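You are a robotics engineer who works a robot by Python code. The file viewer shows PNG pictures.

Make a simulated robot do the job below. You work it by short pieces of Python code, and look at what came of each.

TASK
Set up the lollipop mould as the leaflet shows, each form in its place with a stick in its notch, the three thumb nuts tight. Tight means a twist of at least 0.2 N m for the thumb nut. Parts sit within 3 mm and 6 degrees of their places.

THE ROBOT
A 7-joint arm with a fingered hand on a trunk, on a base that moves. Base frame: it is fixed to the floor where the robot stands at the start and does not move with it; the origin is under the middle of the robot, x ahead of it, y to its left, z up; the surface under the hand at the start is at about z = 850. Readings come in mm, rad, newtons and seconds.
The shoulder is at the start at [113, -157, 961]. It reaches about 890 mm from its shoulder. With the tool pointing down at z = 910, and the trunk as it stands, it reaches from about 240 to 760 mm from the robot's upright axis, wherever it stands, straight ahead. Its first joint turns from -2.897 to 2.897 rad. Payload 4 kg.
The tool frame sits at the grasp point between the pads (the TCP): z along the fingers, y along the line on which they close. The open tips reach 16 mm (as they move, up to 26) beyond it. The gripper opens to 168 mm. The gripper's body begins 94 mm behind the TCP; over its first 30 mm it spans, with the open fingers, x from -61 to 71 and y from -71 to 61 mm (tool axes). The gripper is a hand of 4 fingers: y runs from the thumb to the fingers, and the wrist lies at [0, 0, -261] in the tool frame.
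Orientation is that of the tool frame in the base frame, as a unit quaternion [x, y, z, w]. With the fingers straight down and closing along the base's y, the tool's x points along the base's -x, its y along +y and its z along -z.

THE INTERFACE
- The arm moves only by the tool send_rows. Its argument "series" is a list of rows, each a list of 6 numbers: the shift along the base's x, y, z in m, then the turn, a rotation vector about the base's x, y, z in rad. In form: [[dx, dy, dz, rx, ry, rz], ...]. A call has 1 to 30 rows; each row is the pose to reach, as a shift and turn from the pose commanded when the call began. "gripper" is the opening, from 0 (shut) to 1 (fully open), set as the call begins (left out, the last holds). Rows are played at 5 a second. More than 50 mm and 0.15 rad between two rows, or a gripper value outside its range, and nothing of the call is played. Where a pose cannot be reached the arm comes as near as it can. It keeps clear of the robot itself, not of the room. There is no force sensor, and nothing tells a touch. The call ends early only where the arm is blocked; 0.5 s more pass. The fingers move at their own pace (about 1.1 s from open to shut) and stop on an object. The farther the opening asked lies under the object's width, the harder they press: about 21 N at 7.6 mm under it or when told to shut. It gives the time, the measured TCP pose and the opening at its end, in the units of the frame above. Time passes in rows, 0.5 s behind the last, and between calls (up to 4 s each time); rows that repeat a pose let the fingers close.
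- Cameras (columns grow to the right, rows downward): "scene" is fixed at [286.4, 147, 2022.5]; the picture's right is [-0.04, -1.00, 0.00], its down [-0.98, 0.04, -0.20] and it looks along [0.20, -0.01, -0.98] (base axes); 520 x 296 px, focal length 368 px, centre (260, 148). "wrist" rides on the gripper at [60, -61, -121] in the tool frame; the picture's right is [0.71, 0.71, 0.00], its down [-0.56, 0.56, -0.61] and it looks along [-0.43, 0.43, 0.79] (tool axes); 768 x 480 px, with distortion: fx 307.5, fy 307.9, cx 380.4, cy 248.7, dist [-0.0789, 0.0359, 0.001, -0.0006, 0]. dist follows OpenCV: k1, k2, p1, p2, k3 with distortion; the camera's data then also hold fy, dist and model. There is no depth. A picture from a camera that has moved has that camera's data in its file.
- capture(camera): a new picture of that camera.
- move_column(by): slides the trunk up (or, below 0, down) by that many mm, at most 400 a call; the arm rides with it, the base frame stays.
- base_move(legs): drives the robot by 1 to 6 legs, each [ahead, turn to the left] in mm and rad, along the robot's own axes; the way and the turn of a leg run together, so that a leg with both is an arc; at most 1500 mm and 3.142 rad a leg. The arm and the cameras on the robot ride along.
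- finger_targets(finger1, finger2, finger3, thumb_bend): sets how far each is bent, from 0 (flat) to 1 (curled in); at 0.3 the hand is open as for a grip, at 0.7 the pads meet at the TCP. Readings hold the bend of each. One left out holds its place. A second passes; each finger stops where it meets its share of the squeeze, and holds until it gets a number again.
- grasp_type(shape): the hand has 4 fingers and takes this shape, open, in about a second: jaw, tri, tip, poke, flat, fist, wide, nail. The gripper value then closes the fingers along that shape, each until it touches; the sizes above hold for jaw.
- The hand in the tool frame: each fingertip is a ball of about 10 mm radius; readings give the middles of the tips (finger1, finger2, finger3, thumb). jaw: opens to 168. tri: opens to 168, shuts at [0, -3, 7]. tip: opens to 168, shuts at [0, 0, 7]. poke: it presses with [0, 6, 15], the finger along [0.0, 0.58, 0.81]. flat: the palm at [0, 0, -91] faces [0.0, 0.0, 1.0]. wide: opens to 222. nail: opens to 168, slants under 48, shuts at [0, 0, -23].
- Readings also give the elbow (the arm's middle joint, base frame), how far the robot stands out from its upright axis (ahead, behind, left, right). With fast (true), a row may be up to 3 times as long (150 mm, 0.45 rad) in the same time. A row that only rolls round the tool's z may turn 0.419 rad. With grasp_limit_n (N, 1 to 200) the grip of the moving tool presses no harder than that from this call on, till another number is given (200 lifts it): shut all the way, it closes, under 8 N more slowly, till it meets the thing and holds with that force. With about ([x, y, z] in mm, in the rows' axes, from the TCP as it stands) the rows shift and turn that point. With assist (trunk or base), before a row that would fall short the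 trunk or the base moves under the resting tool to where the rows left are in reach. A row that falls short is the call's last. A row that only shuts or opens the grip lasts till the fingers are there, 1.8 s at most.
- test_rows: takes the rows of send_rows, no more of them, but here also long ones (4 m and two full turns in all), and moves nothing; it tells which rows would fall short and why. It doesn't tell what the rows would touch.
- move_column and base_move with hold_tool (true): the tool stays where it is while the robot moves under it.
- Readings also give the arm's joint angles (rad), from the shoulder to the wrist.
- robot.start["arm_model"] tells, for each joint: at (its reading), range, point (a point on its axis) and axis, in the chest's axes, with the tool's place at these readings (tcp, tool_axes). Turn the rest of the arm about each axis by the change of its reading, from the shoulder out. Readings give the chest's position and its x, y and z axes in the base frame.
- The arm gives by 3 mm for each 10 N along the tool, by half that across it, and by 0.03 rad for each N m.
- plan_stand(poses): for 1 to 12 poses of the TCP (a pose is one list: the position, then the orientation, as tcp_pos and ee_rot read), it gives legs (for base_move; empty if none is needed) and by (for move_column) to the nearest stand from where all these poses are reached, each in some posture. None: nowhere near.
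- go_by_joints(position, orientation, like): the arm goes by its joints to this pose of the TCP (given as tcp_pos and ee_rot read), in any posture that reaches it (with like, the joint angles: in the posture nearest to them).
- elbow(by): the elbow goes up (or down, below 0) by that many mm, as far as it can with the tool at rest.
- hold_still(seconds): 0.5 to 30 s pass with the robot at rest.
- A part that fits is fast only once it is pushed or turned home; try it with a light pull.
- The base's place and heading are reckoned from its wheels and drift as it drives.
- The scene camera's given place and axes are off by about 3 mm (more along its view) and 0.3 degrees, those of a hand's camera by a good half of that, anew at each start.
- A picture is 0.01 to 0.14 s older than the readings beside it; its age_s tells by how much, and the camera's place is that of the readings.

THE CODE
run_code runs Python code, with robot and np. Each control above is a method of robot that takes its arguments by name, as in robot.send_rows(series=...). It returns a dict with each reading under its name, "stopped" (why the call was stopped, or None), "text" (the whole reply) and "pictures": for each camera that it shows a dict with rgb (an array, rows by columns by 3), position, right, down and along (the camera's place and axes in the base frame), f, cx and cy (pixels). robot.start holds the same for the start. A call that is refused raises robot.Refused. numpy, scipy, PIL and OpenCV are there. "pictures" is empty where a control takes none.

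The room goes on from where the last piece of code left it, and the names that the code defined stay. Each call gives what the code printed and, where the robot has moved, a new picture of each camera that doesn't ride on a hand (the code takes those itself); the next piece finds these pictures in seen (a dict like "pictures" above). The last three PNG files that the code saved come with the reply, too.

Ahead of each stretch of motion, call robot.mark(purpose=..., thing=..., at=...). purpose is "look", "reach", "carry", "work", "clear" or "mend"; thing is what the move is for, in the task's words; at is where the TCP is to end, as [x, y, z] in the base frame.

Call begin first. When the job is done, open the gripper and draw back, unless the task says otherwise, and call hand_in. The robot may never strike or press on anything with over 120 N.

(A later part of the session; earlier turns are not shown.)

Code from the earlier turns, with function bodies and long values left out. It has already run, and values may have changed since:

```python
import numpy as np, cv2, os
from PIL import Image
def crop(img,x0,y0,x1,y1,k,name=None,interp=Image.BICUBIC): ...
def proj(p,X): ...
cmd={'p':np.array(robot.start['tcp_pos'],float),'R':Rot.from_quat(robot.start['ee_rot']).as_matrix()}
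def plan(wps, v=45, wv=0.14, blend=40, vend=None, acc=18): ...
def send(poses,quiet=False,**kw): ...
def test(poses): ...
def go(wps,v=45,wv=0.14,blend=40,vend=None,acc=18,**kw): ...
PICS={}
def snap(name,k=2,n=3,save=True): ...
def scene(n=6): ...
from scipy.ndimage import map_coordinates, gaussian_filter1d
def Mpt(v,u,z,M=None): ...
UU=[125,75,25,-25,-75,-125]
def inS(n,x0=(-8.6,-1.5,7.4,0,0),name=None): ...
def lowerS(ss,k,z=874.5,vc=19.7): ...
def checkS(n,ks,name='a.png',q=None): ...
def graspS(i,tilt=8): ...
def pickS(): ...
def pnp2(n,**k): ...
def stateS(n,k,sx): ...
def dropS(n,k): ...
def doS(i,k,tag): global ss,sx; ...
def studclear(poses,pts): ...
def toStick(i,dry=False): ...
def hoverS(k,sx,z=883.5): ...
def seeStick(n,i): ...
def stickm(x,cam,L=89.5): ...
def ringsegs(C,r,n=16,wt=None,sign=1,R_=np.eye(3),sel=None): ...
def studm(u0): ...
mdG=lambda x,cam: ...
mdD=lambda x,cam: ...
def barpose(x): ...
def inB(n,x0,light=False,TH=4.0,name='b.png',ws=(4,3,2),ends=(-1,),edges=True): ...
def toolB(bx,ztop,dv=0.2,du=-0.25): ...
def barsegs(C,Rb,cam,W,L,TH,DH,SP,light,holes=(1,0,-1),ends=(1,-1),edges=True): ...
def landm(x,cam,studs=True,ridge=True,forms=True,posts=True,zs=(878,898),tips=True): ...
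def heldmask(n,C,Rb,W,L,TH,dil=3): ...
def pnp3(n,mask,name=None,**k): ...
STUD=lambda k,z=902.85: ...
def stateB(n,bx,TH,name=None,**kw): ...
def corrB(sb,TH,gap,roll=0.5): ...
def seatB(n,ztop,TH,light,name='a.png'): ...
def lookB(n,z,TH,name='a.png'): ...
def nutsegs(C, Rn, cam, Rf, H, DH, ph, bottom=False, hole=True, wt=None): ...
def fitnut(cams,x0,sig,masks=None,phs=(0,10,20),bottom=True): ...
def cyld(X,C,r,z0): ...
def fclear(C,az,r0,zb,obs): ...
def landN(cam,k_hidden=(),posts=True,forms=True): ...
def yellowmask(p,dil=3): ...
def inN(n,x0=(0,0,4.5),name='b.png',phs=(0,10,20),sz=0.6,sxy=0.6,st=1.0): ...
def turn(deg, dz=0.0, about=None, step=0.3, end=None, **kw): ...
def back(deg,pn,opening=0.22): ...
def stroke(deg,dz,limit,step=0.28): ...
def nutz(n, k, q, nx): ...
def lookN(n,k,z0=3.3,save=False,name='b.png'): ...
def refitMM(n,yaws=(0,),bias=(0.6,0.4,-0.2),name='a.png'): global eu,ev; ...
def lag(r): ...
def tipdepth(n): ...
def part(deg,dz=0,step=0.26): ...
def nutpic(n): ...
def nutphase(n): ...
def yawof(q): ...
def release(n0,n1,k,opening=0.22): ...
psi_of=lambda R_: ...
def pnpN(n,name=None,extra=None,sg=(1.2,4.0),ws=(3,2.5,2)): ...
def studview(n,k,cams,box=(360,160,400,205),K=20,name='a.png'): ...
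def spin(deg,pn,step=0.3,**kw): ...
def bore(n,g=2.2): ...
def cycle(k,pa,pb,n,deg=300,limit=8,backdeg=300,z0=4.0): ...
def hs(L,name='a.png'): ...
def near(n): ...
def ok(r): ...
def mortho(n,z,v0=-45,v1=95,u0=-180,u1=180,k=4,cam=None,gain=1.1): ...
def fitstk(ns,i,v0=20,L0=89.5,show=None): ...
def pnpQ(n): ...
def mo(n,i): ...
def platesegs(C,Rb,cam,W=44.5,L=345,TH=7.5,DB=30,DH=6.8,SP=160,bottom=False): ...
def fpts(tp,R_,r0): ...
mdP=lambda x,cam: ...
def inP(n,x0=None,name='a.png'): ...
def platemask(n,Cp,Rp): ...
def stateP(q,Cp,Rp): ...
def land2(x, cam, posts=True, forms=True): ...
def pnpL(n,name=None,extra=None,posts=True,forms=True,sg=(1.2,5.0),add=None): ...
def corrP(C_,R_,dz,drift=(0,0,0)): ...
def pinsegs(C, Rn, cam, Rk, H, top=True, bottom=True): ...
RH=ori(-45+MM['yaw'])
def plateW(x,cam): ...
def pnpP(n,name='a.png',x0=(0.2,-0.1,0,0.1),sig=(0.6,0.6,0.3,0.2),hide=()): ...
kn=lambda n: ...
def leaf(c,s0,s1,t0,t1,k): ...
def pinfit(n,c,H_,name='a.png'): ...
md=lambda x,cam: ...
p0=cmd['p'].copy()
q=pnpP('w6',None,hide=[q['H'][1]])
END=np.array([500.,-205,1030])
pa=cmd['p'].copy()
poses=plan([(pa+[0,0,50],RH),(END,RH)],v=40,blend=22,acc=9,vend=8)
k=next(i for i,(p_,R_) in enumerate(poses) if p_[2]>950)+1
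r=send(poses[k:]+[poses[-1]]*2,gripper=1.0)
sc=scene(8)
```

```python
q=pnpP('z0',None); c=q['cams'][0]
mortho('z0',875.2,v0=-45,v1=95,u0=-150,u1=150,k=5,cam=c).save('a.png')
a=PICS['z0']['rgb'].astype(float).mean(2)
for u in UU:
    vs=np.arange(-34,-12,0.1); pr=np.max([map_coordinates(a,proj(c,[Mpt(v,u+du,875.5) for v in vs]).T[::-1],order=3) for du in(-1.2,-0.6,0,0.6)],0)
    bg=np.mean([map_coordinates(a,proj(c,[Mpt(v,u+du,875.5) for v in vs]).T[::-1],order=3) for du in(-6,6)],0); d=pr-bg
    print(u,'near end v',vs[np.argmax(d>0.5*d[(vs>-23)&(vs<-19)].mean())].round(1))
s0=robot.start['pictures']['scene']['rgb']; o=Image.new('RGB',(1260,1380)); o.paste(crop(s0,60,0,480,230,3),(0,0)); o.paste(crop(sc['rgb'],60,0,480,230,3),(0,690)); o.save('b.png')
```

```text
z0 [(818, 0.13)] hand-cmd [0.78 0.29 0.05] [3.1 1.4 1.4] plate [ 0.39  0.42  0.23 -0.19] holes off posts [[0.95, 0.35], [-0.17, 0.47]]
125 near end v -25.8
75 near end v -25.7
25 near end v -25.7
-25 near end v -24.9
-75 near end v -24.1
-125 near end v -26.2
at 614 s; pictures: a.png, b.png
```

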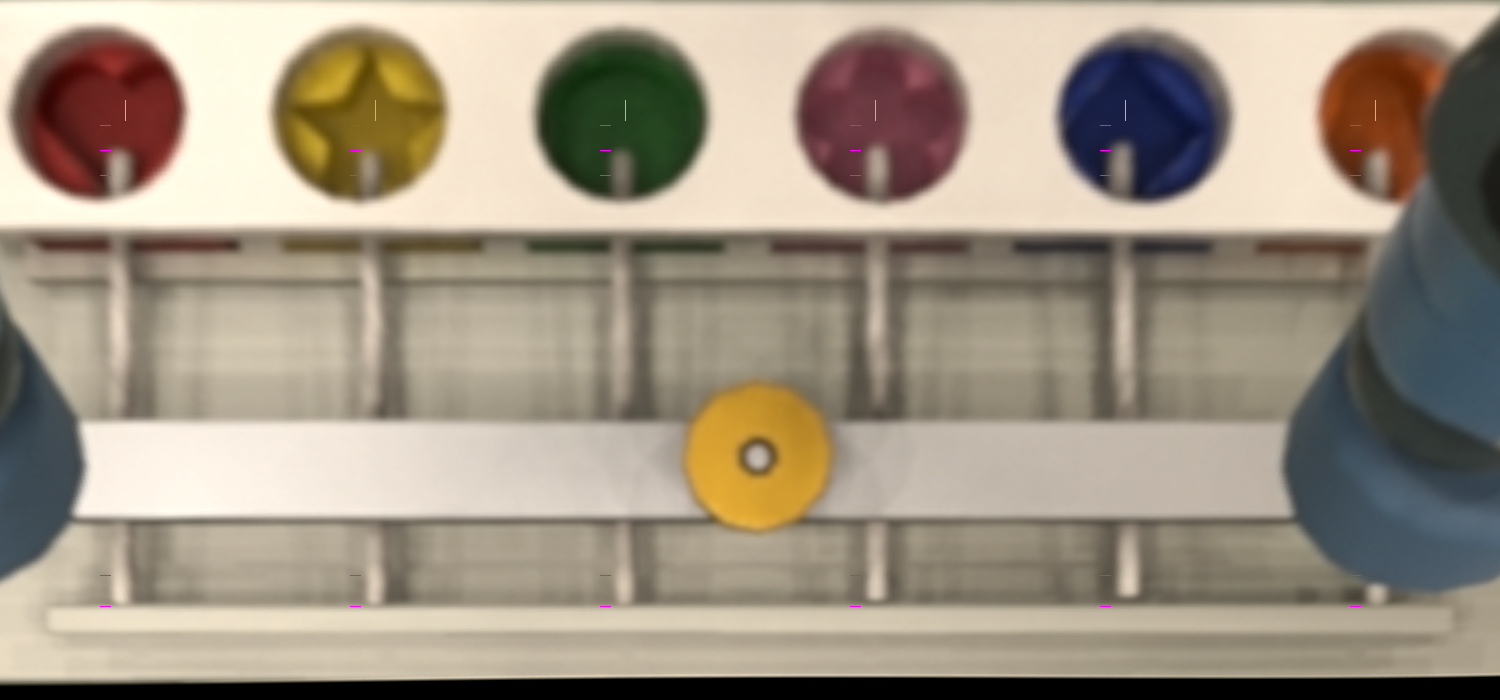

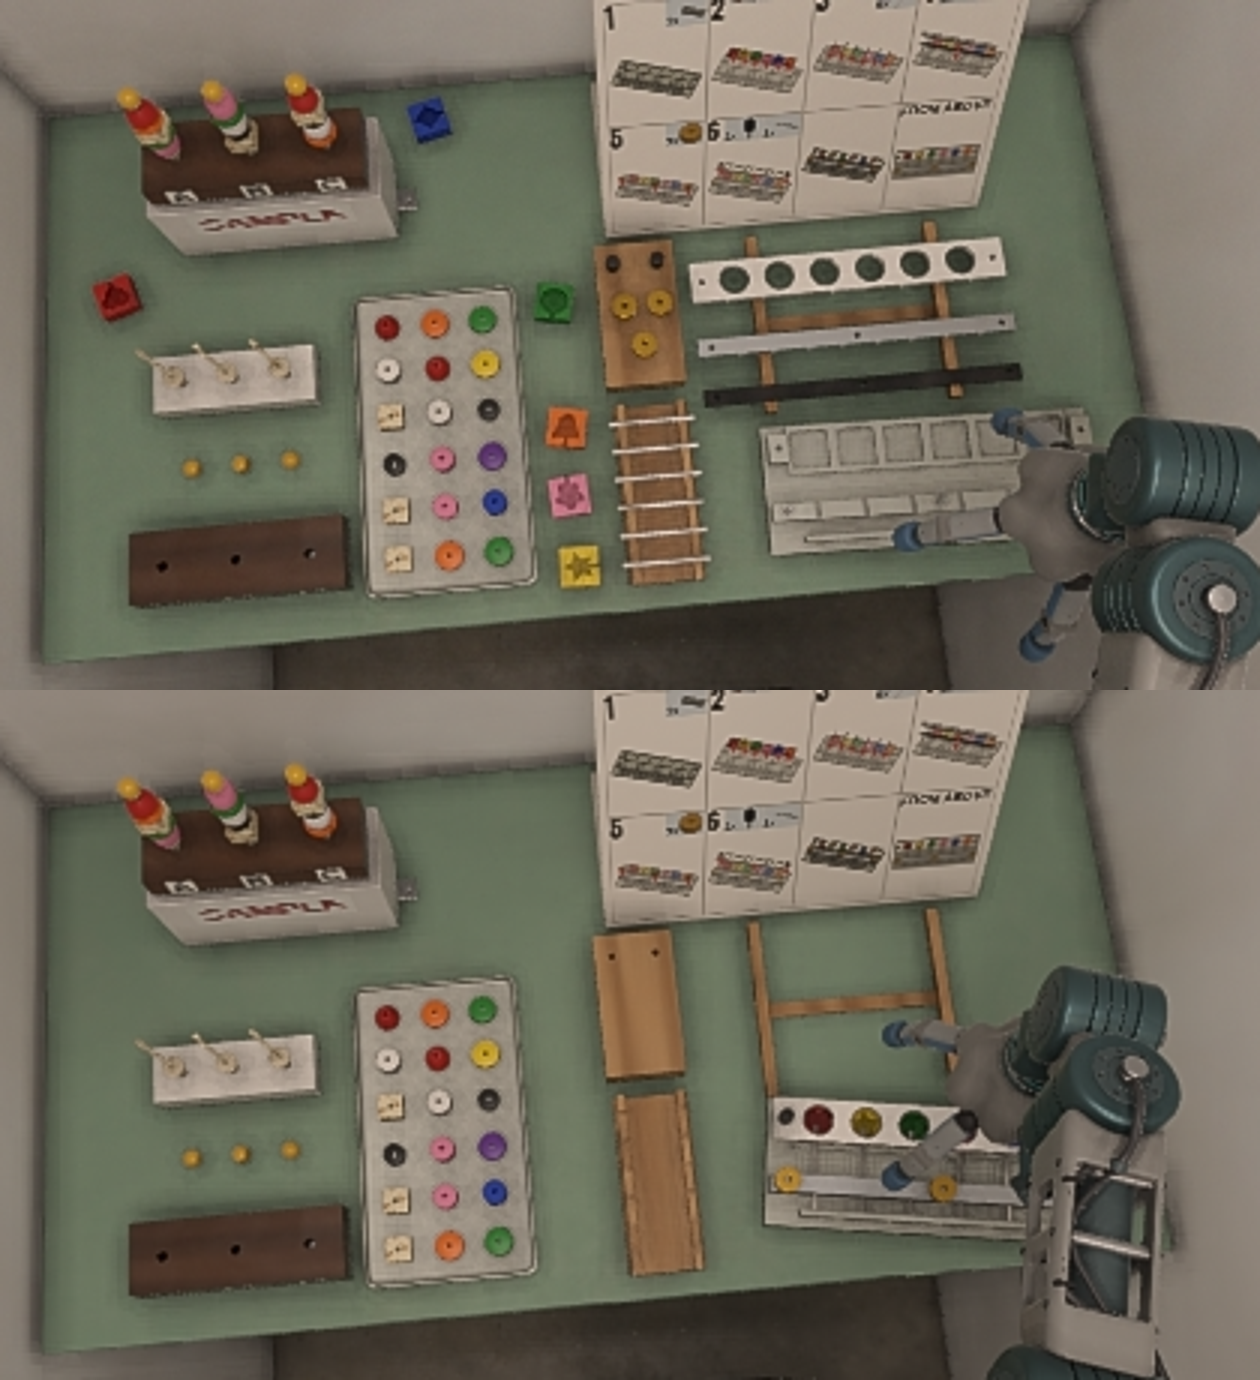

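Request:
hand_in()

```text
Handed in.
```

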